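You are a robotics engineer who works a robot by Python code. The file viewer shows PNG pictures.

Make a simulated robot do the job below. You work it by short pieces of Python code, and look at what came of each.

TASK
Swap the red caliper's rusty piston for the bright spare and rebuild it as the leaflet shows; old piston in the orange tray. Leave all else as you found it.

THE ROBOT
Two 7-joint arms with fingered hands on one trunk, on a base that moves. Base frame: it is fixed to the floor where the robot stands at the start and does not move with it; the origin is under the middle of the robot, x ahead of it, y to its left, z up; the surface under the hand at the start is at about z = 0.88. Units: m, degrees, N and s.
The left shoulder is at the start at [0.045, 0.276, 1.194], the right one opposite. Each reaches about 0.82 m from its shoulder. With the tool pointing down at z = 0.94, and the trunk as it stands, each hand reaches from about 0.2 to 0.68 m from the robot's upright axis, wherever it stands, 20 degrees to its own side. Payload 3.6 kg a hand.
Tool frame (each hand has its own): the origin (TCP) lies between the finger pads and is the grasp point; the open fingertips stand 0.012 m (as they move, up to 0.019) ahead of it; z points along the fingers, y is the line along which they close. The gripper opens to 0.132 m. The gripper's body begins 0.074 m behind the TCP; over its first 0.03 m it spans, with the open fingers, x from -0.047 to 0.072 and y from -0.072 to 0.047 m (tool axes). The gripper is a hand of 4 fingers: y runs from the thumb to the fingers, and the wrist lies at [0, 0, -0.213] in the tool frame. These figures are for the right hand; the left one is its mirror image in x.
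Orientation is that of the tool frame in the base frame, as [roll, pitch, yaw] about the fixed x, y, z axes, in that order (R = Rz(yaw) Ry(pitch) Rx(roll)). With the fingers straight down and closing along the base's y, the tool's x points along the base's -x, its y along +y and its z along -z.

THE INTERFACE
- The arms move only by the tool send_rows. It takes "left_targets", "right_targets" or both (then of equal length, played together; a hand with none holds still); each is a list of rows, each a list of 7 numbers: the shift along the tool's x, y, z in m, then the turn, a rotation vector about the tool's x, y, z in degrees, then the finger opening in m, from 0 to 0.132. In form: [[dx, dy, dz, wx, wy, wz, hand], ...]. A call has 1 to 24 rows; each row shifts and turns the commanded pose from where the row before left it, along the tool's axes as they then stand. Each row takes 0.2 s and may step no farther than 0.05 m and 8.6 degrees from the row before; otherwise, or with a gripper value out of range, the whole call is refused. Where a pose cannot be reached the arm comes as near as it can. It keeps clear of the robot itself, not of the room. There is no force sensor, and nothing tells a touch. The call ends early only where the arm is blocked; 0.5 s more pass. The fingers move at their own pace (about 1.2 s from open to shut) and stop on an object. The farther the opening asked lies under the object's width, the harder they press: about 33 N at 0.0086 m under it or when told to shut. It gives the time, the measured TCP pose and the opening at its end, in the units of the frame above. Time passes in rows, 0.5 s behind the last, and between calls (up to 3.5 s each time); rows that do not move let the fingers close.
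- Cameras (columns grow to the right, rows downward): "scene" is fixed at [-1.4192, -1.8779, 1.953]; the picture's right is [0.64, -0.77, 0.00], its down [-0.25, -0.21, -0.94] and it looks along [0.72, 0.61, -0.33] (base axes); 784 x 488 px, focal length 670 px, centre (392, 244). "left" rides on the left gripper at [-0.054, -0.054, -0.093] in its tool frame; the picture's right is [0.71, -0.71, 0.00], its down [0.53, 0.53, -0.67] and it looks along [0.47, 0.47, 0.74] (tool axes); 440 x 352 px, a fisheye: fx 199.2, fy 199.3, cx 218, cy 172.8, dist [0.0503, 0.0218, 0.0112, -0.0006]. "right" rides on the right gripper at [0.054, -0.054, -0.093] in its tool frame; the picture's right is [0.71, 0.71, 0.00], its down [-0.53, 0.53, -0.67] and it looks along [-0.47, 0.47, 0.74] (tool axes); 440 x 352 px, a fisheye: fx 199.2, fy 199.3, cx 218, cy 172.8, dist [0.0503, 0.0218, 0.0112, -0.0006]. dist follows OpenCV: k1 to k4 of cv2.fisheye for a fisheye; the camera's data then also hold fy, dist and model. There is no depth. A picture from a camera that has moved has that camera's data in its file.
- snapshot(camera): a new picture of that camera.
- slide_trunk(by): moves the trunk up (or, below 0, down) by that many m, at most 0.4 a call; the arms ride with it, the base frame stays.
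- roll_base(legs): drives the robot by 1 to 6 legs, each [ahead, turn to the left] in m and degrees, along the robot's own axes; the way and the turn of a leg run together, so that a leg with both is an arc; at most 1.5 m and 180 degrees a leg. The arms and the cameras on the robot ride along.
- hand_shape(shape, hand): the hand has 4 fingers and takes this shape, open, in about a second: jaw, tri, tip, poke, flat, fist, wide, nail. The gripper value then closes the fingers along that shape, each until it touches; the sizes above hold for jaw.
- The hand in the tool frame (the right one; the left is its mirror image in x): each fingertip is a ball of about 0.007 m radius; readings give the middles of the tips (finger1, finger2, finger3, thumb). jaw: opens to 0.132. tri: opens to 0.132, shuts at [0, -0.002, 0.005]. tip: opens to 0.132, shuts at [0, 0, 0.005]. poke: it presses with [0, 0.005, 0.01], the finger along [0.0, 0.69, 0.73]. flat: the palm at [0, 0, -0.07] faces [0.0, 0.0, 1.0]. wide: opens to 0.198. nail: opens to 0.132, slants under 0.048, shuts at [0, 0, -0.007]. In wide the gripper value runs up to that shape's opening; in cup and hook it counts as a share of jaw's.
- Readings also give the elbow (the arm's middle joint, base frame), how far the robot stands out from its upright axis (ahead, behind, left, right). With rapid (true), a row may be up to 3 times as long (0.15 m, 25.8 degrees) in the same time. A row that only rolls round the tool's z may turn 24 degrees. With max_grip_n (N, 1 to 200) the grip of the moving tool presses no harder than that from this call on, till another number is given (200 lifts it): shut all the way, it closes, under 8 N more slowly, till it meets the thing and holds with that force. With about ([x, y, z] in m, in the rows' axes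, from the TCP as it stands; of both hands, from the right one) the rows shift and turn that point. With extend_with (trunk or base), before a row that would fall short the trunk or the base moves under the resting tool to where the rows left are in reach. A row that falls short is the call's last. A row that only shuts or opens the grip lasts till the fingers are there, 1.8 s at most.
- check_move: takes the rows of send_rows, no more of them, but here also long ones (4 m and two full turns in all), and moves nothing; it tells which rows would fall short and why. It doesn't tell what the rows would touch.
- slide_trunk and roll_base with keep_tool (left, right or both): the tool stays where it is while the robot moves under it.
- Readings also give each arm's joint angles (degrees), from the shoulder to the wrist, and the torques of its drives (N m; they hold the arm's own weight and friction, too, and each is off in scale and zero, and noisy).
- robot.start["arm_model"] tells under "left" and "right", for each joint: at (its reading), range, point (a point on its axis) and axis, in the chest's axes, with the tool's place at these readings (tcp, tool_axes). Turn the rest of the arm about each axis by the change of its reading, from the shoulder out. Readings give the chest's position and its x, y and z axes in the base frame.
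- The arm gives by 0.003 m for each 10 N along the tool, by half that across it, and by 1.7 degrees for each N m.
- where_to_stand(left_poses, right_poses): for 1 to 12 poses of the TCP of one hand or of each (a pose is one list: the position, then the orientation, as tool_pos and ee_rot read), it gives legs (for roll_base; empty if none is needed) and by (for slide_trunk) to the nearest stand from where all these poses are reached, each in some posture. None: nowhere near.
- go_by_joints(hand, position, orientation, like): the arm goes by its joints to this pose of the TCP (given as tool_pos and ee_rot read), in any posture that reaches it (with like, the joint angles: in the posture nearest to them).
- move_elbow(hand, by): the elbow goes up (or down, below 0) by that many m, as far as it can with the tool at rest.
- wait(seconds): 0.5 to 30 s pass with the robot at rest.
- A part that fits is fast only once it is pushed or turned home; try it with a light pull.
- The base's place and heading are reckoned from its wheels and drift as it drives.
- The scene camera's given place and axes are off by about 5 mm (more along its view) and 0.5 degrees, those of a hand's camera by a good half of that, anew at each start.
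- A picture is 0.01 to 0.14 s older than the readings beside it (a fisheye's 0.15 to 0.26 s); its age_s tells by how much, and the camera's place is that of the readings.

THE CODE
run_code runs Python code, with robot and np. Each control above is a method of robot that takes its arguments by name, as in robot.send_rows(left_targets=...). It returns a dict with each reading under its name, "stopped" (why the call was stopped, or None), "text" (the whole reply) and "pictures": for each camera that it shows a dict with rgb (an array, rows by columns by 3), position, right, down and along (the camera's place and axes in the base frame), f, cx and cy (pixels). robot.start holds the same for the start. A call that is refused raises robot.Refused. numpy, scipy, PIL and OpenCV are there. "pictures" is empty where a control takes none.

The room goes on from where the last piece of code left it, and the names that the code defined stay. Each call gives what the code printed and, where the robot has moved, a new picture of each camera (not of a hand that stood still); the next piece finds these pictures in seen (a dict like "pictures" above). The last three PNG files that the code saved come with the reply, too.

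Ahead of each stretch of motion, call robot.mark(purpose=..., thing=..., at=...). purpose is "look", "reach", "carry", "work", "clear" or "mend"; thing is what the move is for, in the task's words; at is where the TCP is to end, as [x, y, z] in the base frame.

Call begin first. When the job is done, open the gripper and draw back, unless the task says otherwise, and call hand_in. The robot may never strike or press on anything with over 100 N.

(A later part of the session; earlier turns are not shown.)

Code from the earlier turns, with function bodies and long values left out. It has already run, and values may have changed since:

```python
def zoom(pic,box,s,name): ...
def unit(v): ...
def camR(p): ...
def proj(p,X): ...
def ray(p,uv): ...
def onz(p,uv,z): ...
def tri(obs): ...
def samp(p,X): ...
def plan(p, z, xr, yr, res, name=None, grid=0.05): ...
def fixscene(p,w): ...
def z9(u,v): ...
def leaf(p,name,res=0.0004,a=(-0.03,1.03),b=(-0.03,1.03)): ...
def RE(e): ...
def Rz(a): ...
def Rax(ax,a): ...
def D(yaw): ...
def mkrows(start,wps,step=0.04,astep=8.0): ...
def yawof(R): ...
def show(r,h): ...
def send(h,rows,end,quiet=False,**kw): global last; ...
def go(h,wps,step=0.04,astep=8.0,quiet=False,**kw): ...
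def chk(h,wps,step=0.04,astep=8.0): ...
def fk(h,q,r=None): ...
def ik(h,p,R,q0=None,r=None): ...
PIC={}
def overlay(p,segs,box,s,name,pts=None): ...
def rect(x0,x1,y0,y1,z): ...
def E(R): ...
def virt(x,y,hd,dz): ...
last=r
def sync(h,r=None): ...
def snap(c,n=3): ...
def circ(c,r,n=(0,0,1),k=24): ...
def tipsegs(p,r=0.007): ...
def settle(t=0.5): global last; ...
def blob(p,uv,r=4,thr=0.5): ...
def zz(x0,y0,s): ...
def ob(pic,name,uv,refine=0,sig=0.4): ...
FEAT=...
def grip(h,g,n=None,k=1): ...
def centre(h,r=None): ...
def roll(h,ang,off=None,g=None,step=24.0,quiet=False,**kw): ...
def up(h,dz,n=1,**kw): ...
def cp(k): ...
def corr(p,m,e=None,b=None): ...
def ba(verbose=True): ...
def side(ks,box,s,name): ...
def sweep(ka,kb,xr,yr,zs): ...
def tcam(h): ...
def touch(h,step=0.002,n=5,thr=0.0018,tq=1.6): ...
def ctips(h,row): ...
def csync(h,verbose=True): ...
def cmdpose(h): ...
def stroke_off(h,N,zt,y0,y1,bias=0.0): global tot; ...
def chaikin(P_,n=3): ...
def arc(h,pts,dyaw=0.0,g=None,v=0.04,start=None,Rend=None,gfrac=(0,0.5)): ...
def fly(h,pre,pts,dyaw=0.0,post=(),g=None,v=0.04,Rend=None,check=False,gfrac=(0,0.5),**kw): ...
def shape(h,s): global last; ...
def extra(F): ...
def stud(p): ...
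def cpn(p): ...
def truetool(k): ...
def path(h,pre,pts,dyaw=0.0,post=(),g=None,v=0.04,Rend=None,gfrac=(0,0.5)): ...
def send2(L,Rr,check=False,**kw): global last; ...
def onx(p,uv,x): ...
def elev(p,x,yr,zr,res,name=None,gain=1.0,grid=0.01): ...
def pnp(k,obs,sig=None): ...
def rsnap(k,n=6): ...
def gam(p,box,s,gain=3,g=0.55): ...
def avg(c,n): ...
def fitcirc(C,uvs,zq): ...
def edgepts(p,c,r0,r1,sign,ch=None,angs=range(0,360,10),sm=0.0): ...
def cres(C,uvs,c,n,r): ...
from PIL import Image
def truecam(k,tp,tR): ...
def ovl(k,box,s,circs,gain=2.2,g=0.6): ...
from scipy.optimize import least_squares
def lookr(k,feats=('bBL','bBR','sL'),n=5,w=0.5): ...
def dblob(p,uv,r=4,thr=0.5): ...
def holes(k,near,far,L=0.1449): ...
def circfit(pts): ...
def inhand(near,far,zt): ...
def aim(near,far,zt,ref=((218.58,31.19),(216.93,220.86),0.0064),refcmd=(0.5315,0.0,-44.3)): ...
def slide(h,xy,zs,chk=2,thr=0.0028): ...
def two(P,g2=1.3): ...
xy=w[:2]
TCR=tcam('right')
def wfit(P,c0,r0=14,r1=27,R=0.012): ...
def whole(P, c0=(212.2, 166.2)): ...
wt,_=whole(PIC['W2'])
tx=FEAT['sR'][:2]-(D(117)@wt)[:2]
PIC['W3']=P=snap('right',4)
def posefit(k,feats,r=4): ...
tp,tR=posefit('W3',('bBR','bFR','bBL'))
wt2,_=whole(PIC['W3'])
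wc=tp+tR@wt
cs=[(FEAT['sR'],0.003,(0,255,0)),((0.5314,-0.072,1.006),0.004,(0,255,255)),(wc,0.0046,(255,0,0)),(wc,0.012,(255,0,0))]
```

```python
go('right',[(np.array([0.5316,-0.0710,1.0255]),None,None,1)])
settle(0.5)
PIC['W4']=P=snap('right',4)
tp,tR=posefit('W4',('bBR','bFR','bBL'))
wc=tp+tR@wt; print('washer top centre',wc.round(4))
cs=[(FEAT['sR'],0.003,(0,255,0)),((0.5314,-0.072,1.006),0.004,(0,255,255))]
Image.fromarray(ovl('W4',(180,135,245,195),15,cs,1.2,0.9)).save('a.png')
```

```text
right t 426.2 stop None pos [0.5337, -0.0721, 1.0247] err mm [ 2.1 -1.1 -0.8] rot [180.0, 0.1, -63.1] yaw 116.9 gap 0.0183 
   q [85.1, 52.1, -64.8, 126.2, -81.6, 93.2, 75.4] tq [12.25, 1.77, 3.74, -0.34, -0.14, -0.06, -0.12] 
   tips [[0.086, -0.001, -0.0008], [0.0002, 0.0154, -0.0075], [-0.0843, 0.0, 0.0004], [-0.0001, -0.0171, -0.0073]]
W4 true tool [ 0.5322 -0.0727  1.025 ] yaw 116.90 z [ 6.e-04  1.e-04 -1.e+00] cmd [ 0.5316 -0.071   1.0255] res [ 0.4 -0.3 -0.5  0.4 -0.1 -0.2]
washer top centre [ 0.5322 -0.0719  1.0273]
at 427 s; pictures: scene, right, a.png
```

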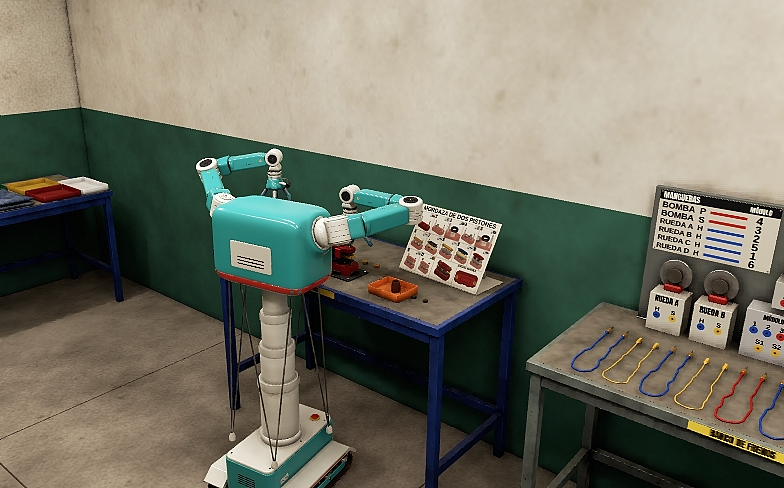

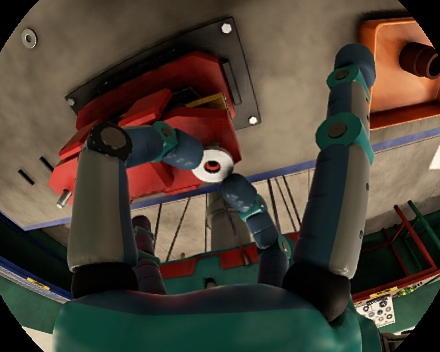

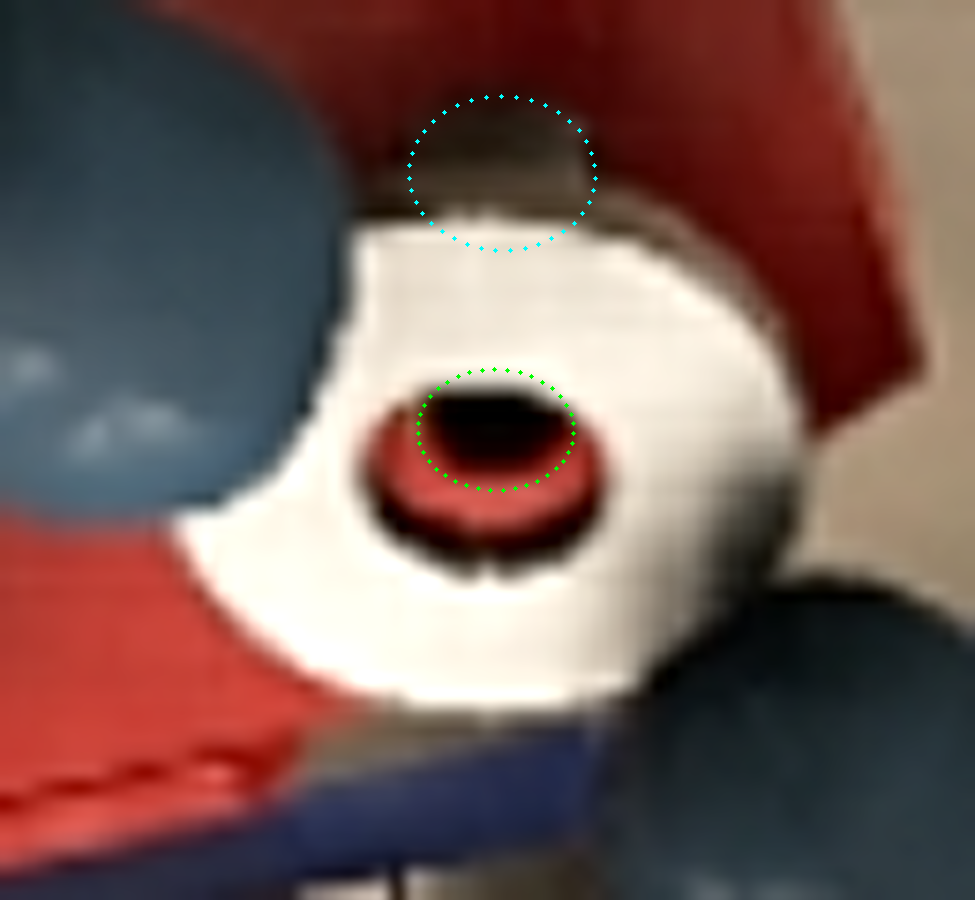

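```python
go('right',[(np.array([0.5317,-0.0714,1.023]),None,None,1),(np.array([0.5317,-0.0714,1.0205]),None,None,1)])
settle(0.5)
PIC['W5']=P=snap('right',4)
tp,tR=posefit('W5',('bBR','bFR','bBL'))
Image.fromarray(ovl('W5',(180,135,245,195),15,cs,1.2,0.9)).save('a.png')
```

```text
right t 427.7 stop None pos [0.5321, -0.0719, 1.0209] err mm [ 0.4 -0.5  0.4] rot [180.0, 0.1, -63.0] yaw 117.0 gap 0.0183 
   q [84.6, 52.1, -65.1, 126.3, -82.3, 92.9, 75.3] tq [12.34, 2.44, 3.92, -0.85, -0.39, 0.07, -0.11] 
   tips [[0.086, -0.001, -0.0008], [0.0002, 0.0154, -0.0075], [-0.0843, 0.0, 0.0004], [-0.0001, -0.0171, -0.0073]]
W5 true tool [ 0.5323 -0.073   1.0209] yaw 116.94 z [ 1.e-03 -7.e-04 -1.e+00] cmd [ 0.5317 -0.0714  1.0205] res [ 0.3 -0.5 -0.5  0.2  0.5  0.3]
at 428 s; pictures: scene, right, a.png
```

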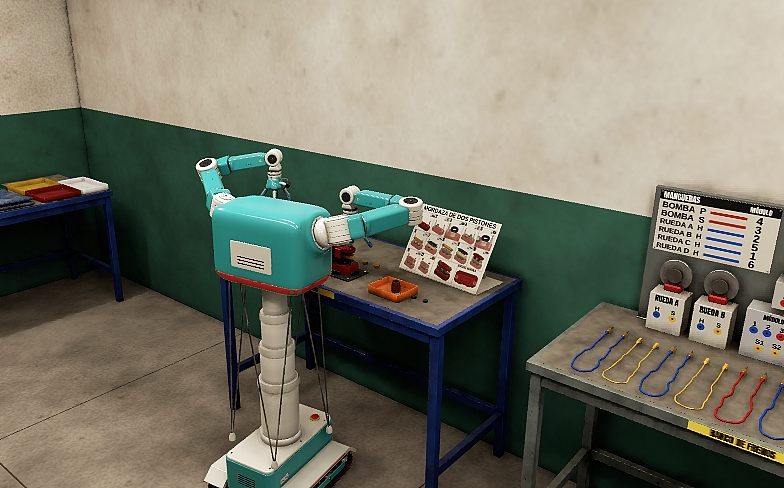

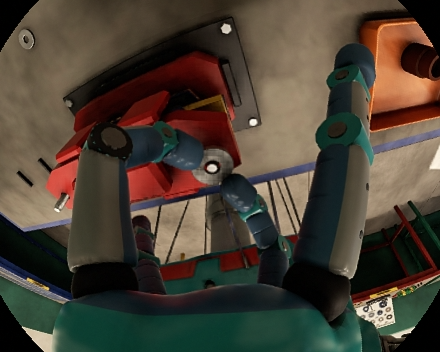

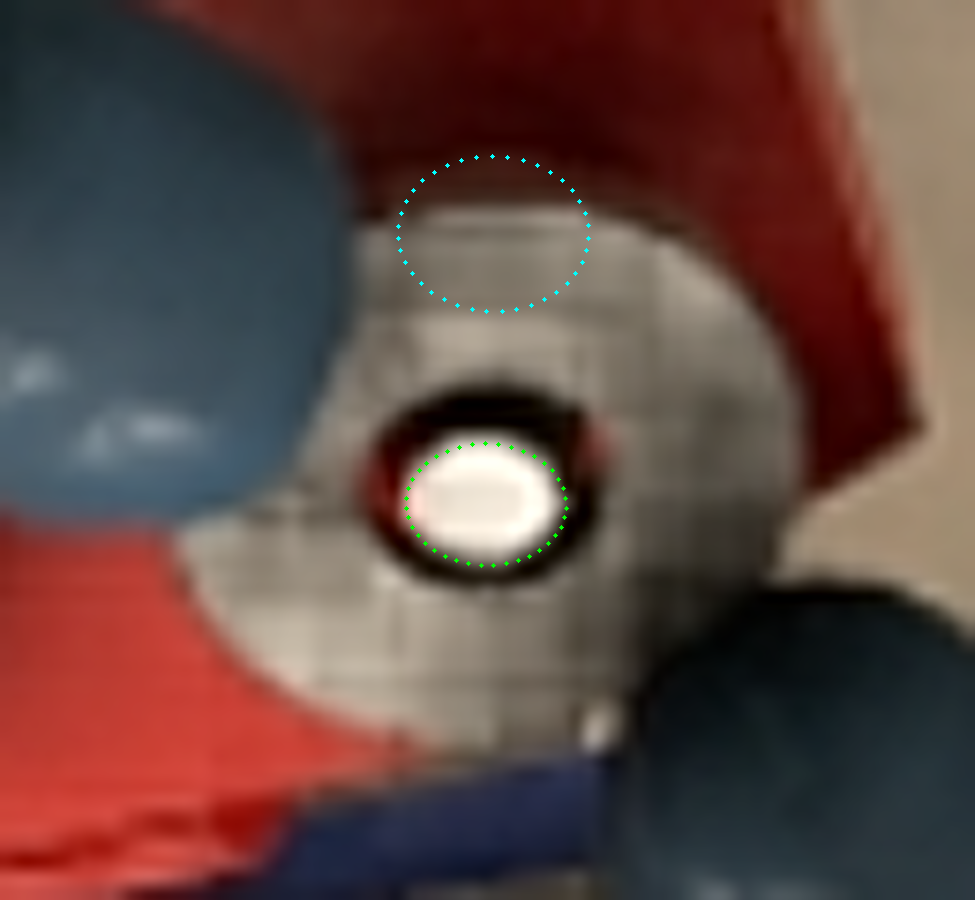

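```python
go('right',[(np.array([0.5307,-0.0709,1.0205]),None,None,1),(np.array([0.5307,-0.0709,1.0175]),None,None,1)])
settle(0.5)
PIC['W6']=P=snap('right',4)
tp,tR=posefit('W6',('bBR','bFR','bBL'))
Image.fromarray(ovl('W6',(180,135,245,195),15,cs,1.2,0.9)).save('a.png')
```

```text
right t 429.1 stop None pos [0.5314, -0.0718, 1.0169] err mm [ 0.7 -0.9 -0.6] rot [180.0, 0.0, -63.1] yaw 116.9 gap 0.0181 
   q [84.3, 51.8, -65.5, 126.6, -82.9, 92.6, 75.7] tq [11.92, 2.66, 4.24, 0.12, -0.09, -0.09, -0.14] 
   tips [[0.086, -0.001, -0.0008], [0.0002, 0.0154, -0.0075], [-0.0843, 0.0, 0.0004], [-0.0001, -0.0171, -0.0073]]
W6 true tool [ 0.5312 -0.0726  1.0175] yaw 116.95 z [-3.e-04  1.e-03 -1.e+00] cmd [ 0.5307 -0.0709  1.0175] res [ 0.2 -0.3 -0.9 -0.1  0.3  0.2]
at 430 s; pictures: scene, right, a.png
```

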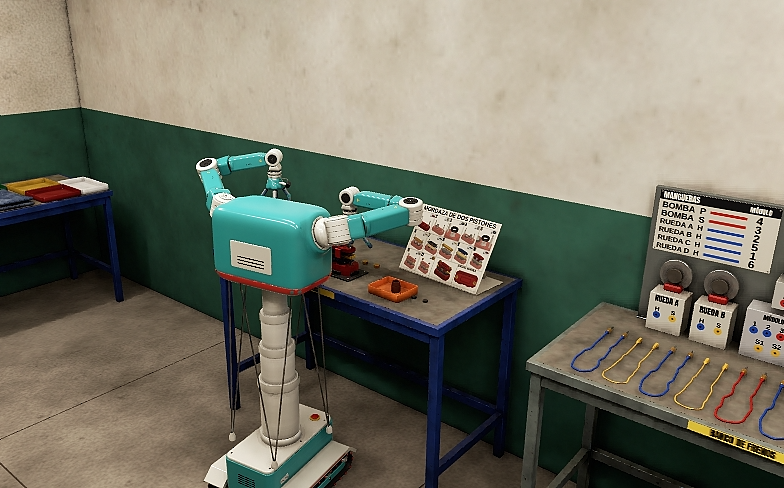

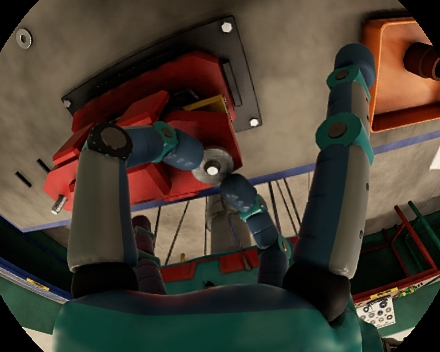

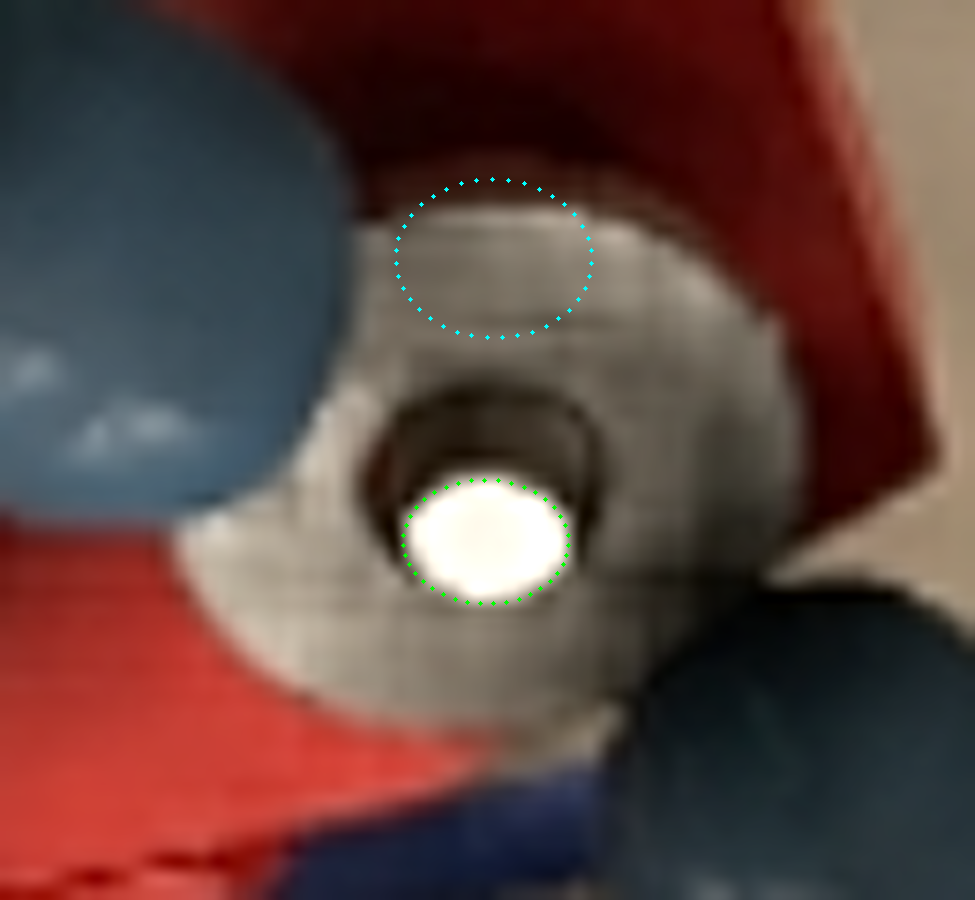

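```python
go('right',[(np.array([0.5309,-0.0711,1.0115]),None,None,1),(np.array([0.5309,-0.0711,1.0062]),None,None,1)])
robot.mark(purpose="clear", thing="washer", at=[0.5309,-0.0711,1.05])
go('right',[(None,None,0.036,1),(None,None,0.036,2),(np.array([0.5309,-0.0711,1.02]),None,None,1),(np.array([0.5309,-0.0711,1.042]),None,None,1)])
settle(0.5)
PIC['W7']=P=snap('right',4)
Image.fromarray(np.hstack([gam(PIC[k],(170,105,260,195),7,1.2,0.9) for k in ('W7','g0')])).save('a.png')
```

```text
right t 430.5 stop None pos [0.5302, -0.0714, 1.0076] err mm [-0.7 -0.3  1.4] rot [-179.9, 0.1, -63.0] yaw 117.0 gap 0.0186 
   q [83.1, 51.5, -66.5, 126.8, -84.7, 91.9, 75.8] tq [11.54, 2.48, 3.62, 0.24, 0.04, 0.11, -0.05] 
   tips [[0.086, -0.001, -0.0008], [0.0002, 0.0154, -0.0075], [-0.0843, 0.0, 0.0004], [-0.0001, -0.0171, -0.0073]]
right t 433.4 stop None pos [0.5322, -0.072, 1.0428] err mm [ 1.3 -0.9  0.8] rot [180.0, 0.1, -63.1] yaw 116.9 gap 0.0359 
   q [86.6, 52.4, -63.2, 125.8, -79.2, 94.4, 75.5] tq [12.19, 1.8, 3.63, -0.75, -0.09, -0.01, -0.01] 
   tips [[0.0919, 0.0002, -0.0057], [-0.0001, 0.0253, -0.0069], [-0.095, 0.0003, -0.0081], [0.0, -0.0251, -0.0067]]
at 434 s; pictures: scene, right, a.png
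```

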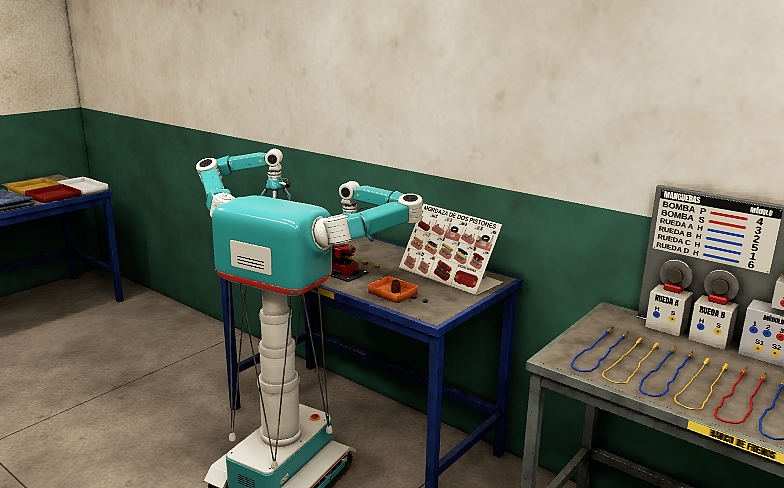

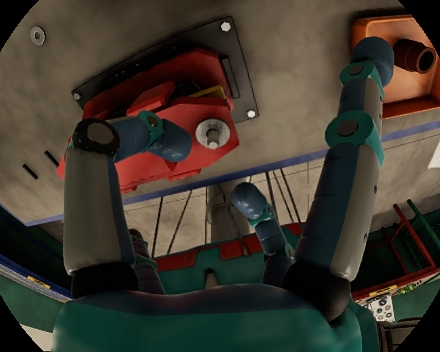

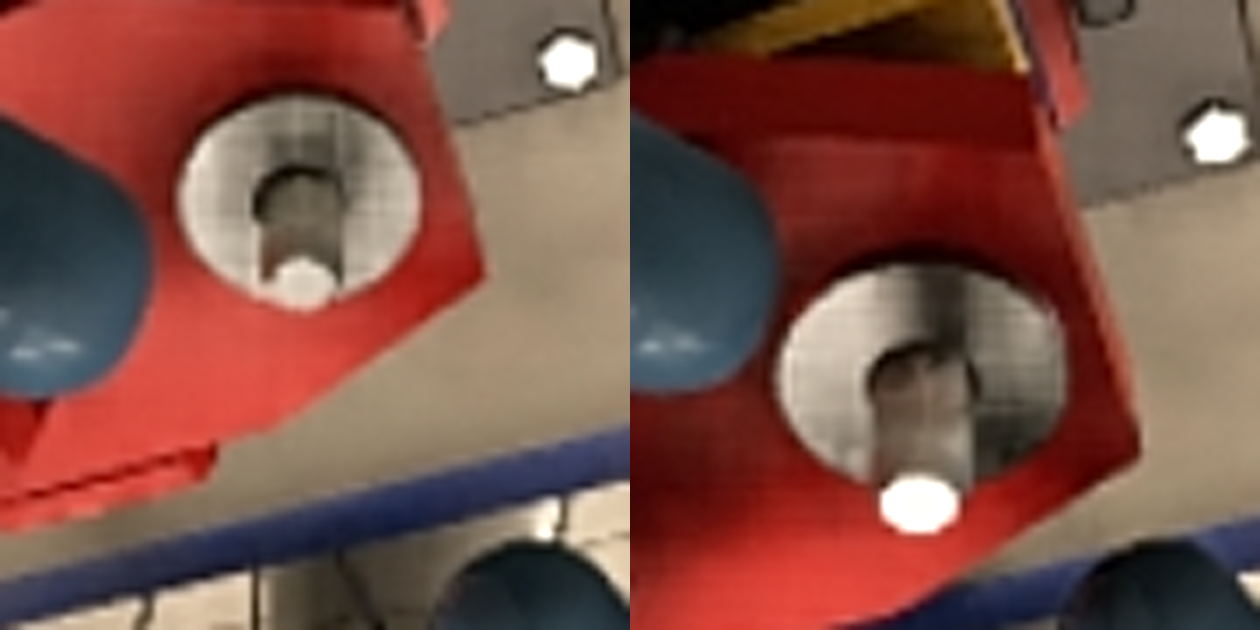

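```python
robot.mark(purpose="reach", thing="washer", at=[0.6855,0.1168,0.8815])
fly('right',[],[(0.54,-0.06,1.065),(0.61,0.03,1.06),(0.6855,0.1168,0.99),(0.6855,0.1168,0.90)],0,v=0.04)
settle(0.5)
PIC['V0']=P=snap('right',4)
w,e=wfit(P,blob(P,(211,144),14,0.5),12,24); print(w,e)
tp=np.array(last['right_tool_pos']); wc=tp+RE(last['right_ee_rot'])@w; print(wc, tp)
c=circfit(edgepts(P,blob(P,(211,144),14,0.5),12,24,-1,angs=range(0,360,12))); print(c, onz(cp('V0'),c[0],0.884))
Image.fromarray(gam(P,(150,110,285,215),6,1.2,0.9)).save('a.png')
```

```text
right t 437.1 stop None pos [0.6863, 0.1164, 0.8991] err mm [ 0.8 -0.4 -0.9] rot [180.0, 0.1, -63.0] yaw 117.0 gap 0.0359 
   q [86.3, 9.6, -77.0, 52.8, -93.5, 83.0, 42.7] tq [16.92, 3.2, 3.09, 1.09, -0.02, 0.05, -0.05] 
   tips [[0.0919, 0.0002, -0.0057], [-0.0001, 0.0253, -0.0069], [-0.095, 0.0003, -0.0081], [0.0, -0.0251, -0.0067]]
[-0.0005 -0.0005  0.015 ] 0.5
[0.68650784 0.11709546 0.8844009 ] [0.6863 0.1164 0.8994]
(array([212.45695841, 147.54927141]), np.float64(17.35680426215621)) [0.68593799 0.11763485 0.884     ]
at 438 s; pictures: scene, right, a.png
```

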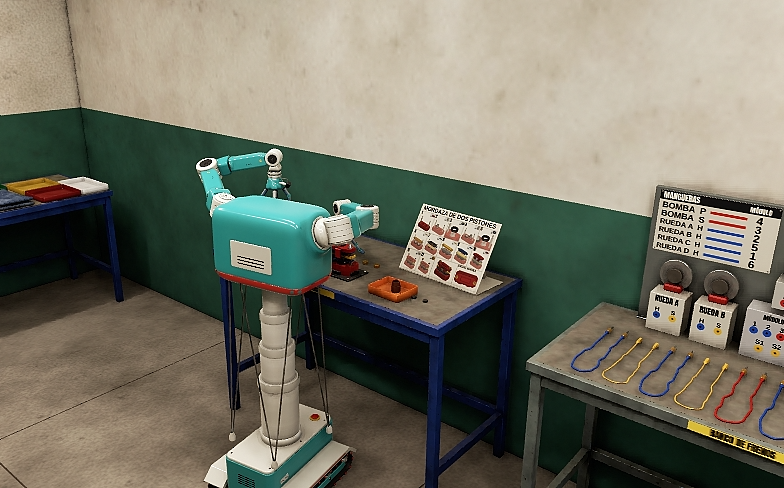

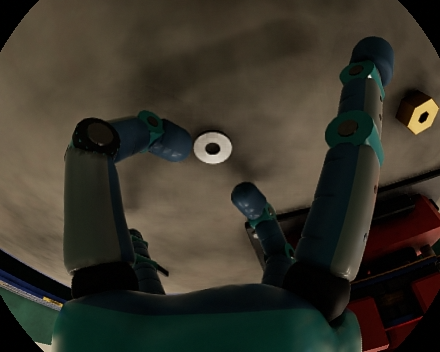

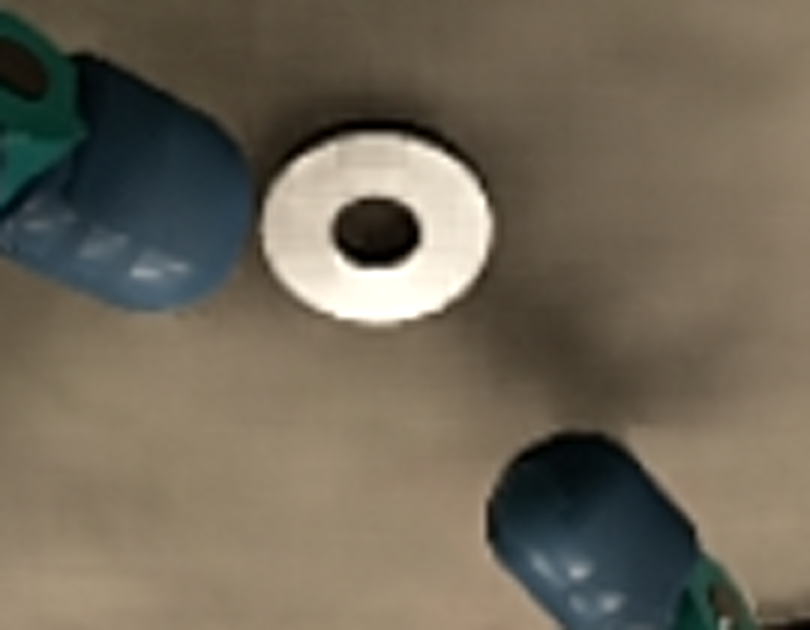

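```python
xy=np.array([0.6855,0.1174])
go('right',[(np.r_[xy,0.890],None,None,1),(np.r_[xy,0.8845],None,None,1),(np.r_[xy,0.8806],None,None,1)])
settle(0.5)
PIC['V1']=P=snap('right',4)
print(wfit(P,(212.4,164.8)), last['right_fingertips'])
```

```text
right t 438.6 stop None pos [0.6863, 0.1174, 0.8813] err mm [0.8 0.  0.7] rot [180.0, 0.1, -63.1] yaw 116.9 gap 0.0359 
   q [84.9, 8.2, -77.8, 50.6, -94.2, 81.4, 41.8] tq [15.97, 1.79, 3.51, 0.78, -0.08, -0.01, -0.1] 
   tips [[0.0919, 0.0002, -0.0057], [-0.0001, 0.0253, -0.0069], [-0.095, 0.0003, -0.0081], [0.0, -0.0251, -0.0067]]
(array([ 0.0005,  0.0003, -0.0035]), np.float64(0.2)) [[0.0919, 0.0002, -0.0057], [-0.0001, 0.0253, -0.0069], [-0.095, 0.0003, -0.0081], [0.0, -0.0251, -0.0067]]
at 439 s; pictures: scene, right
```

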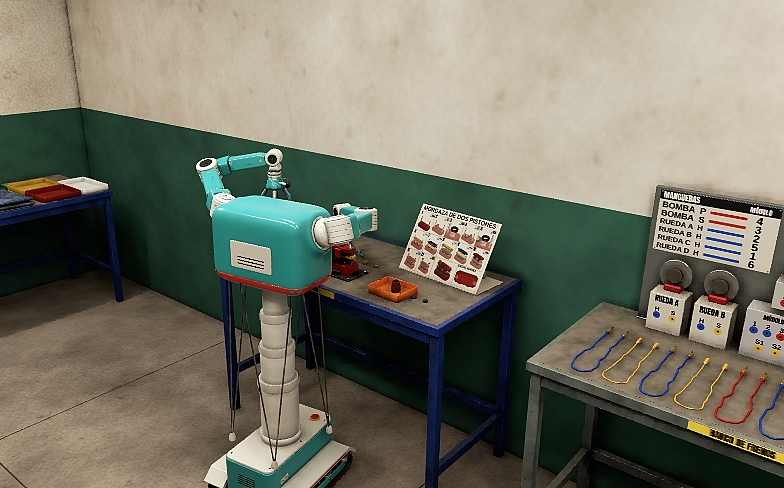

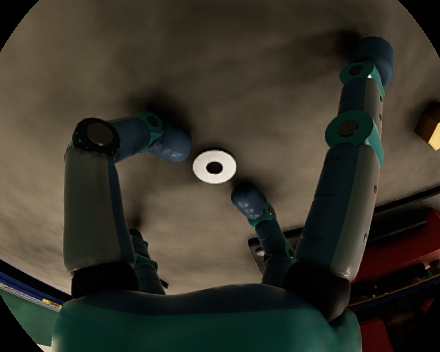

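```python
grip('right',0.0,5)
robot.mark(purpose="carry", thing="washer", at=[0.5306,0.0729,1.006])
go('right',[(np.r_[xy,0.8886],None,None,1),(np.r_[xy,0.8966],None,None,1),(np.r_[xy,0.9046],None,None,1)])
PIC['V2']=P=snap('right',4)
Image.fromarray(gam(P,(170,130,260,205),10,1.2,0.9)).save('a.png')
wt,_=whole(P,(213.5,167)); print(wt.round(4))
```

```text
right t 440.6 stop None pos [0.685, 0.1176, 0.8815] err mm [-0.5  0.2  0.9] rot [180.0, 0.1, -63.1] yaw 116.9 gap 0.0184 
   q [85.0, 8.3, -77.8, 50.7, -94.2, 81.4, 41.8] tq [15.69, 2.95, 2.64, 0.46, 0.0, 0.07, -0.09] 
   tips [[0.0903, -0.0001, -0.0029], [0.0003, 0.0147, -0.0065], [-0.0903, 0.0, -0.0034], [0.0001, -0.0169, -0.0076]]
right t 441.6 stop None pos [0.6858, 0.1161, 0.9054] err mm [ 0.3 -1.3  0.8] rot [180.0, 0.1, -63.1] yaw 116.9 gap 0.0179 
   q [86.8, 10.1, -76.8, 53.6, -93.1, 83.4, 43.2] tq [16.31, 2.37, 3.58, 0.17, 0.04, 0.06, -0.08] 
   tips [[0.0805, 0.0003, 0.0022], [0.0003, 0.0147, -0.0065], [-0.0831, -0.0002, 0.0009], [0.0001, -0.0169, -0.0076]]
[-0.0001  0.0003 -0.0014]
at 442 s; pictures: scene, right, a.png
```

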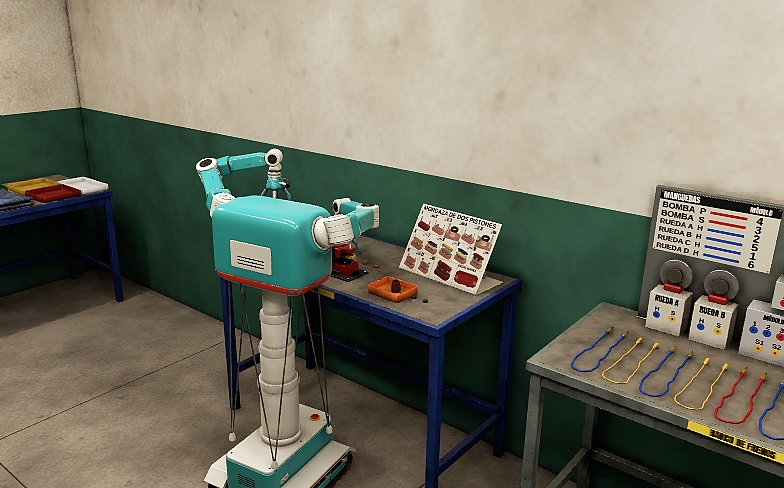

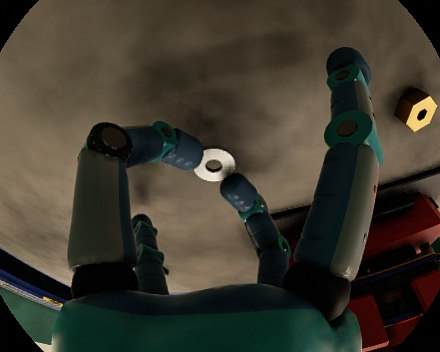

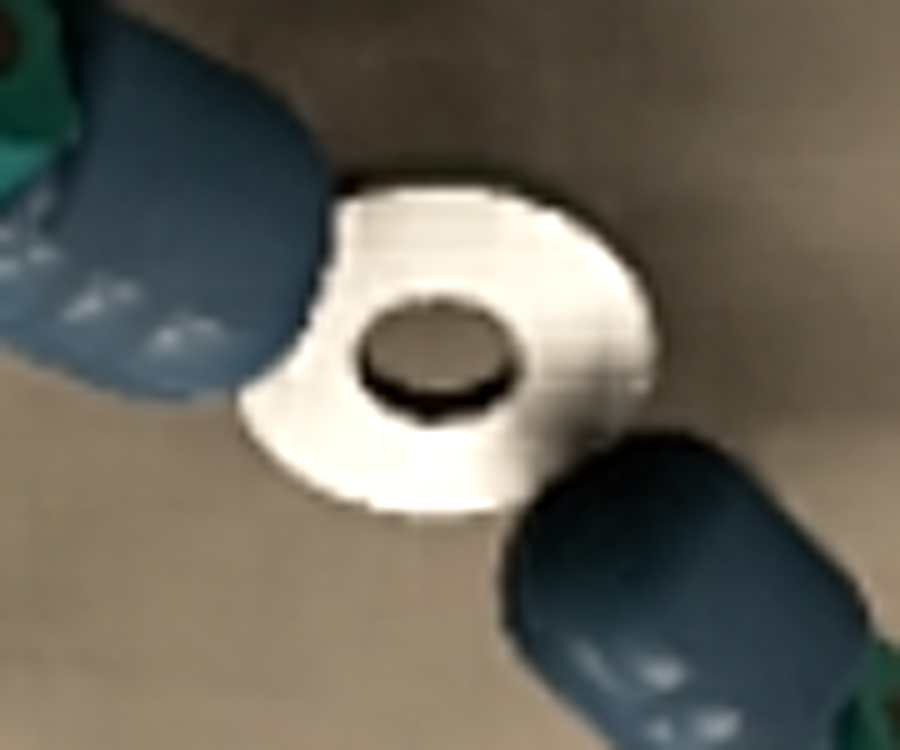

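```python
def inh(uv,zt):
    d=ray(TCR,uv); return TCR['position']+d*(zt-TCR['position'][2])/d[2]
print(inh((211.8,166.4),-0.0022).round(4))
wt=inh((213.2,165.3),-0.002); print(wt.round(4))
tx=FEAT['sL'][:2]-(D(117)@wt)[:2]+np.array([0,0.0008]); print(tx)
fly('right',[(np.r_[xy,0.92],None,None,1)],[(xy[0]-0.01,xy[1],1.02),(0.61,0.10,1.065),(tx[0]+0.005,tx[1]+0.003,1.06),(tx[0],tx[1],1.045)],0,post=[(np.r_[tx,1.034],None,None,1),(np.r_[tx,1.027],None,None,1)],v=0.03)
settle(0.5)
PIC['V3']=P=snap('right',4)
zoom(P,(0,0,440,352),2,'b.png')
for f in ('bBR','bFR','bBL','bFL','sR'): print(f,np.round(proj(cp('V3'),FEAT[f]),1))
```

```text
[-0.0006 -0.0005 -0.0022]
[ 0.0004 -0.0004 -0.002 ]
[0.53006652 0.07396019]
right t 445.1 stop None pos [0.5296, 0.0726, 1.0275] err mm [-0.5 -1.4  0.5] rot [180.0, 0.0, -63.1] yaw 116.9 gap 0.0179 
   q [94.3, 26.2, -69.4, 102.3, -83.7, 92.7, 78.6] tq [14.43, 2.0, 4.46, -0.07, -0.1, -0.05, -0.15] 
   tips [[0.0805, 0.0003, 0.0022], [-0.0001, 0.0149, -0.0059], [-0.0831, -0.0002, 0.0009], [0.0001, -0.0169, -0.0076]]
bBR [360.7  -2.2]
bFR [360.2  92.5]
bBL [166.1  48.2]
bFL [202.8 132.3]
sR [431.9 105.4]
at 446 s; pictures: scene, right, b.png
```

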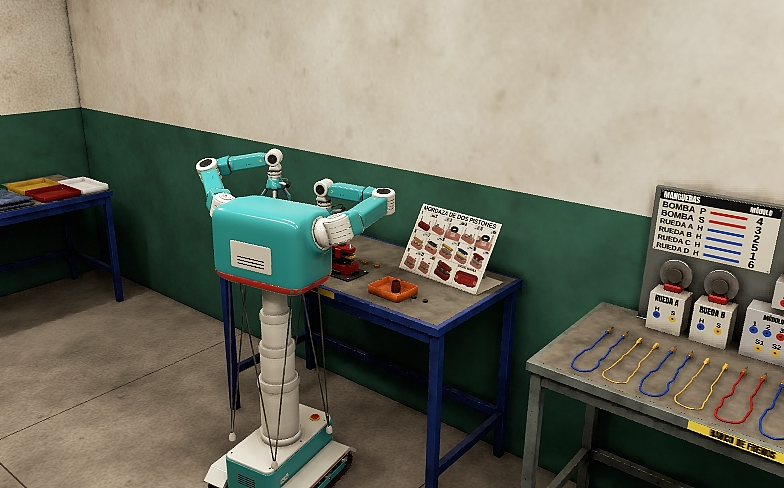

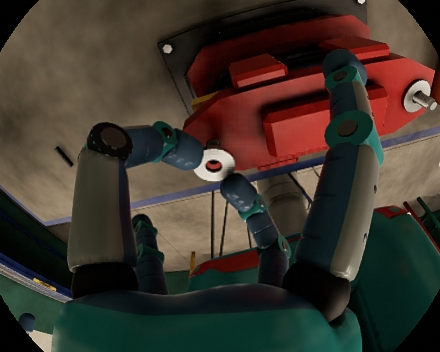

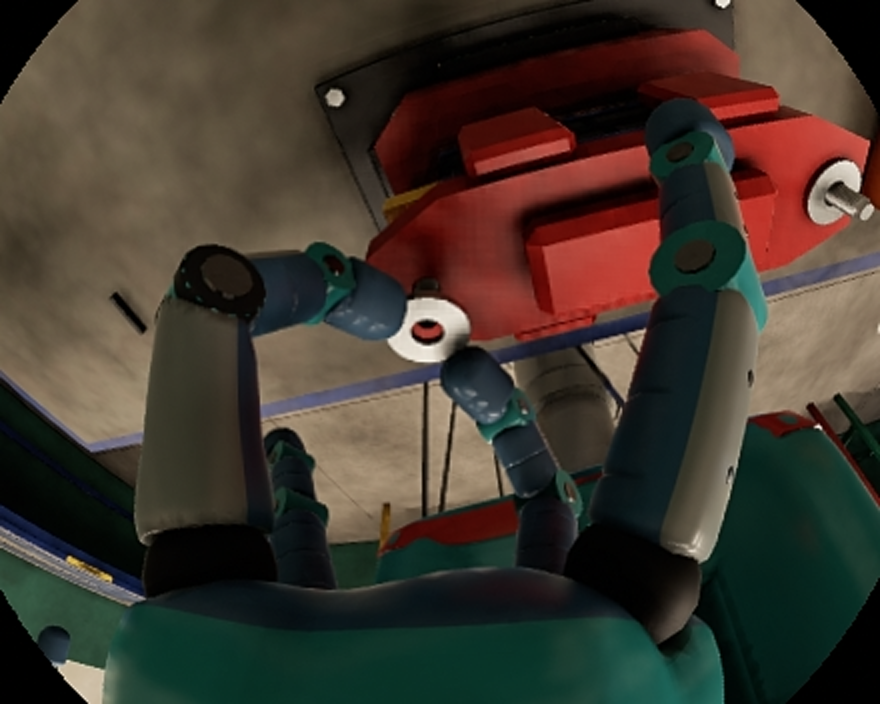

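```python
P=PIC['V3']
tp,tR=pnp('V3',[('bBL',blob(P,(167,48),4),0.3),('sR',blob(P,(433,105.5),4),0.6)])
wc=tp+tR@wt; print('washer',wc.round(4),'stud',FEAT['sL'].round(4))
csL=[(FEAT['sL'],0.003,(0,255,0)),((0.5306,0.0729,1.006),0.004,(0,255,255))]
Image.fromarray(ovl('V3',(180,135,245,195),15,csL,1.2,0.9)).save('a.png')
```

```text
V3 true tool [0.53   0.0737 1.0258] yaw 116.88 z [ 8.e-04 -8.e-04 -1.e+00] cmd [0.5301 0.074  1.027 ] res [-0.4 -0.5 -0.4  0.4]
washer [0.5305 0.0735 1.0278] stud [0.5306 0.0729 1.0234]
at 446 s; pictures: a.png
```

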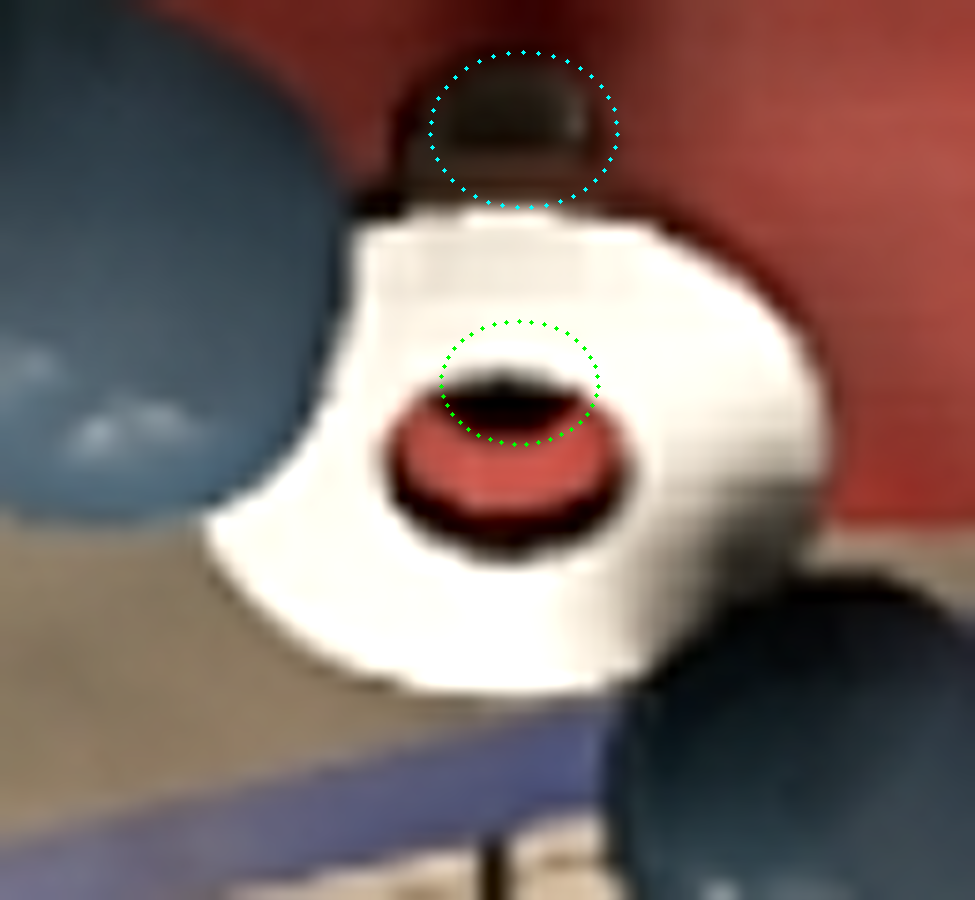

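```python
go('right',[(np.array([0.5299,0.0740,1.0235]),None,None,1),(np.array([0.5299,0.0740,1.0205]),None,None,1)])
settle(0.5)
PIC['V4']=P=snap('right',4)
Image.fromarray(gam(P,(180,135,245,195),15,1.2,0.9)).save('a.png')
```

```text
right t 446.5 stop None pos [0.53, 0.073, 1.0203] err mm [ 0.1 -1.  -0.2] rot [180.0, 0.1, -63.0] yaw 117.0 gap 0.0181 
   q [93.8, 26.0, -69.9, 102.4, -84.5, 92.2, 78.7] tq [13.3, 3.14, 4.31, -0.18, -0.07, 0.11, -0.07] 
   tips [[0.0805, 0.0003, 0.0022], [-0.0001, 0.0149, -0.0059], [-0.0831, -0.0002, 0.0009], [0.0001, -0.0169, -0.0076]]
at 447 s; pictures: scene, right, a.png
```

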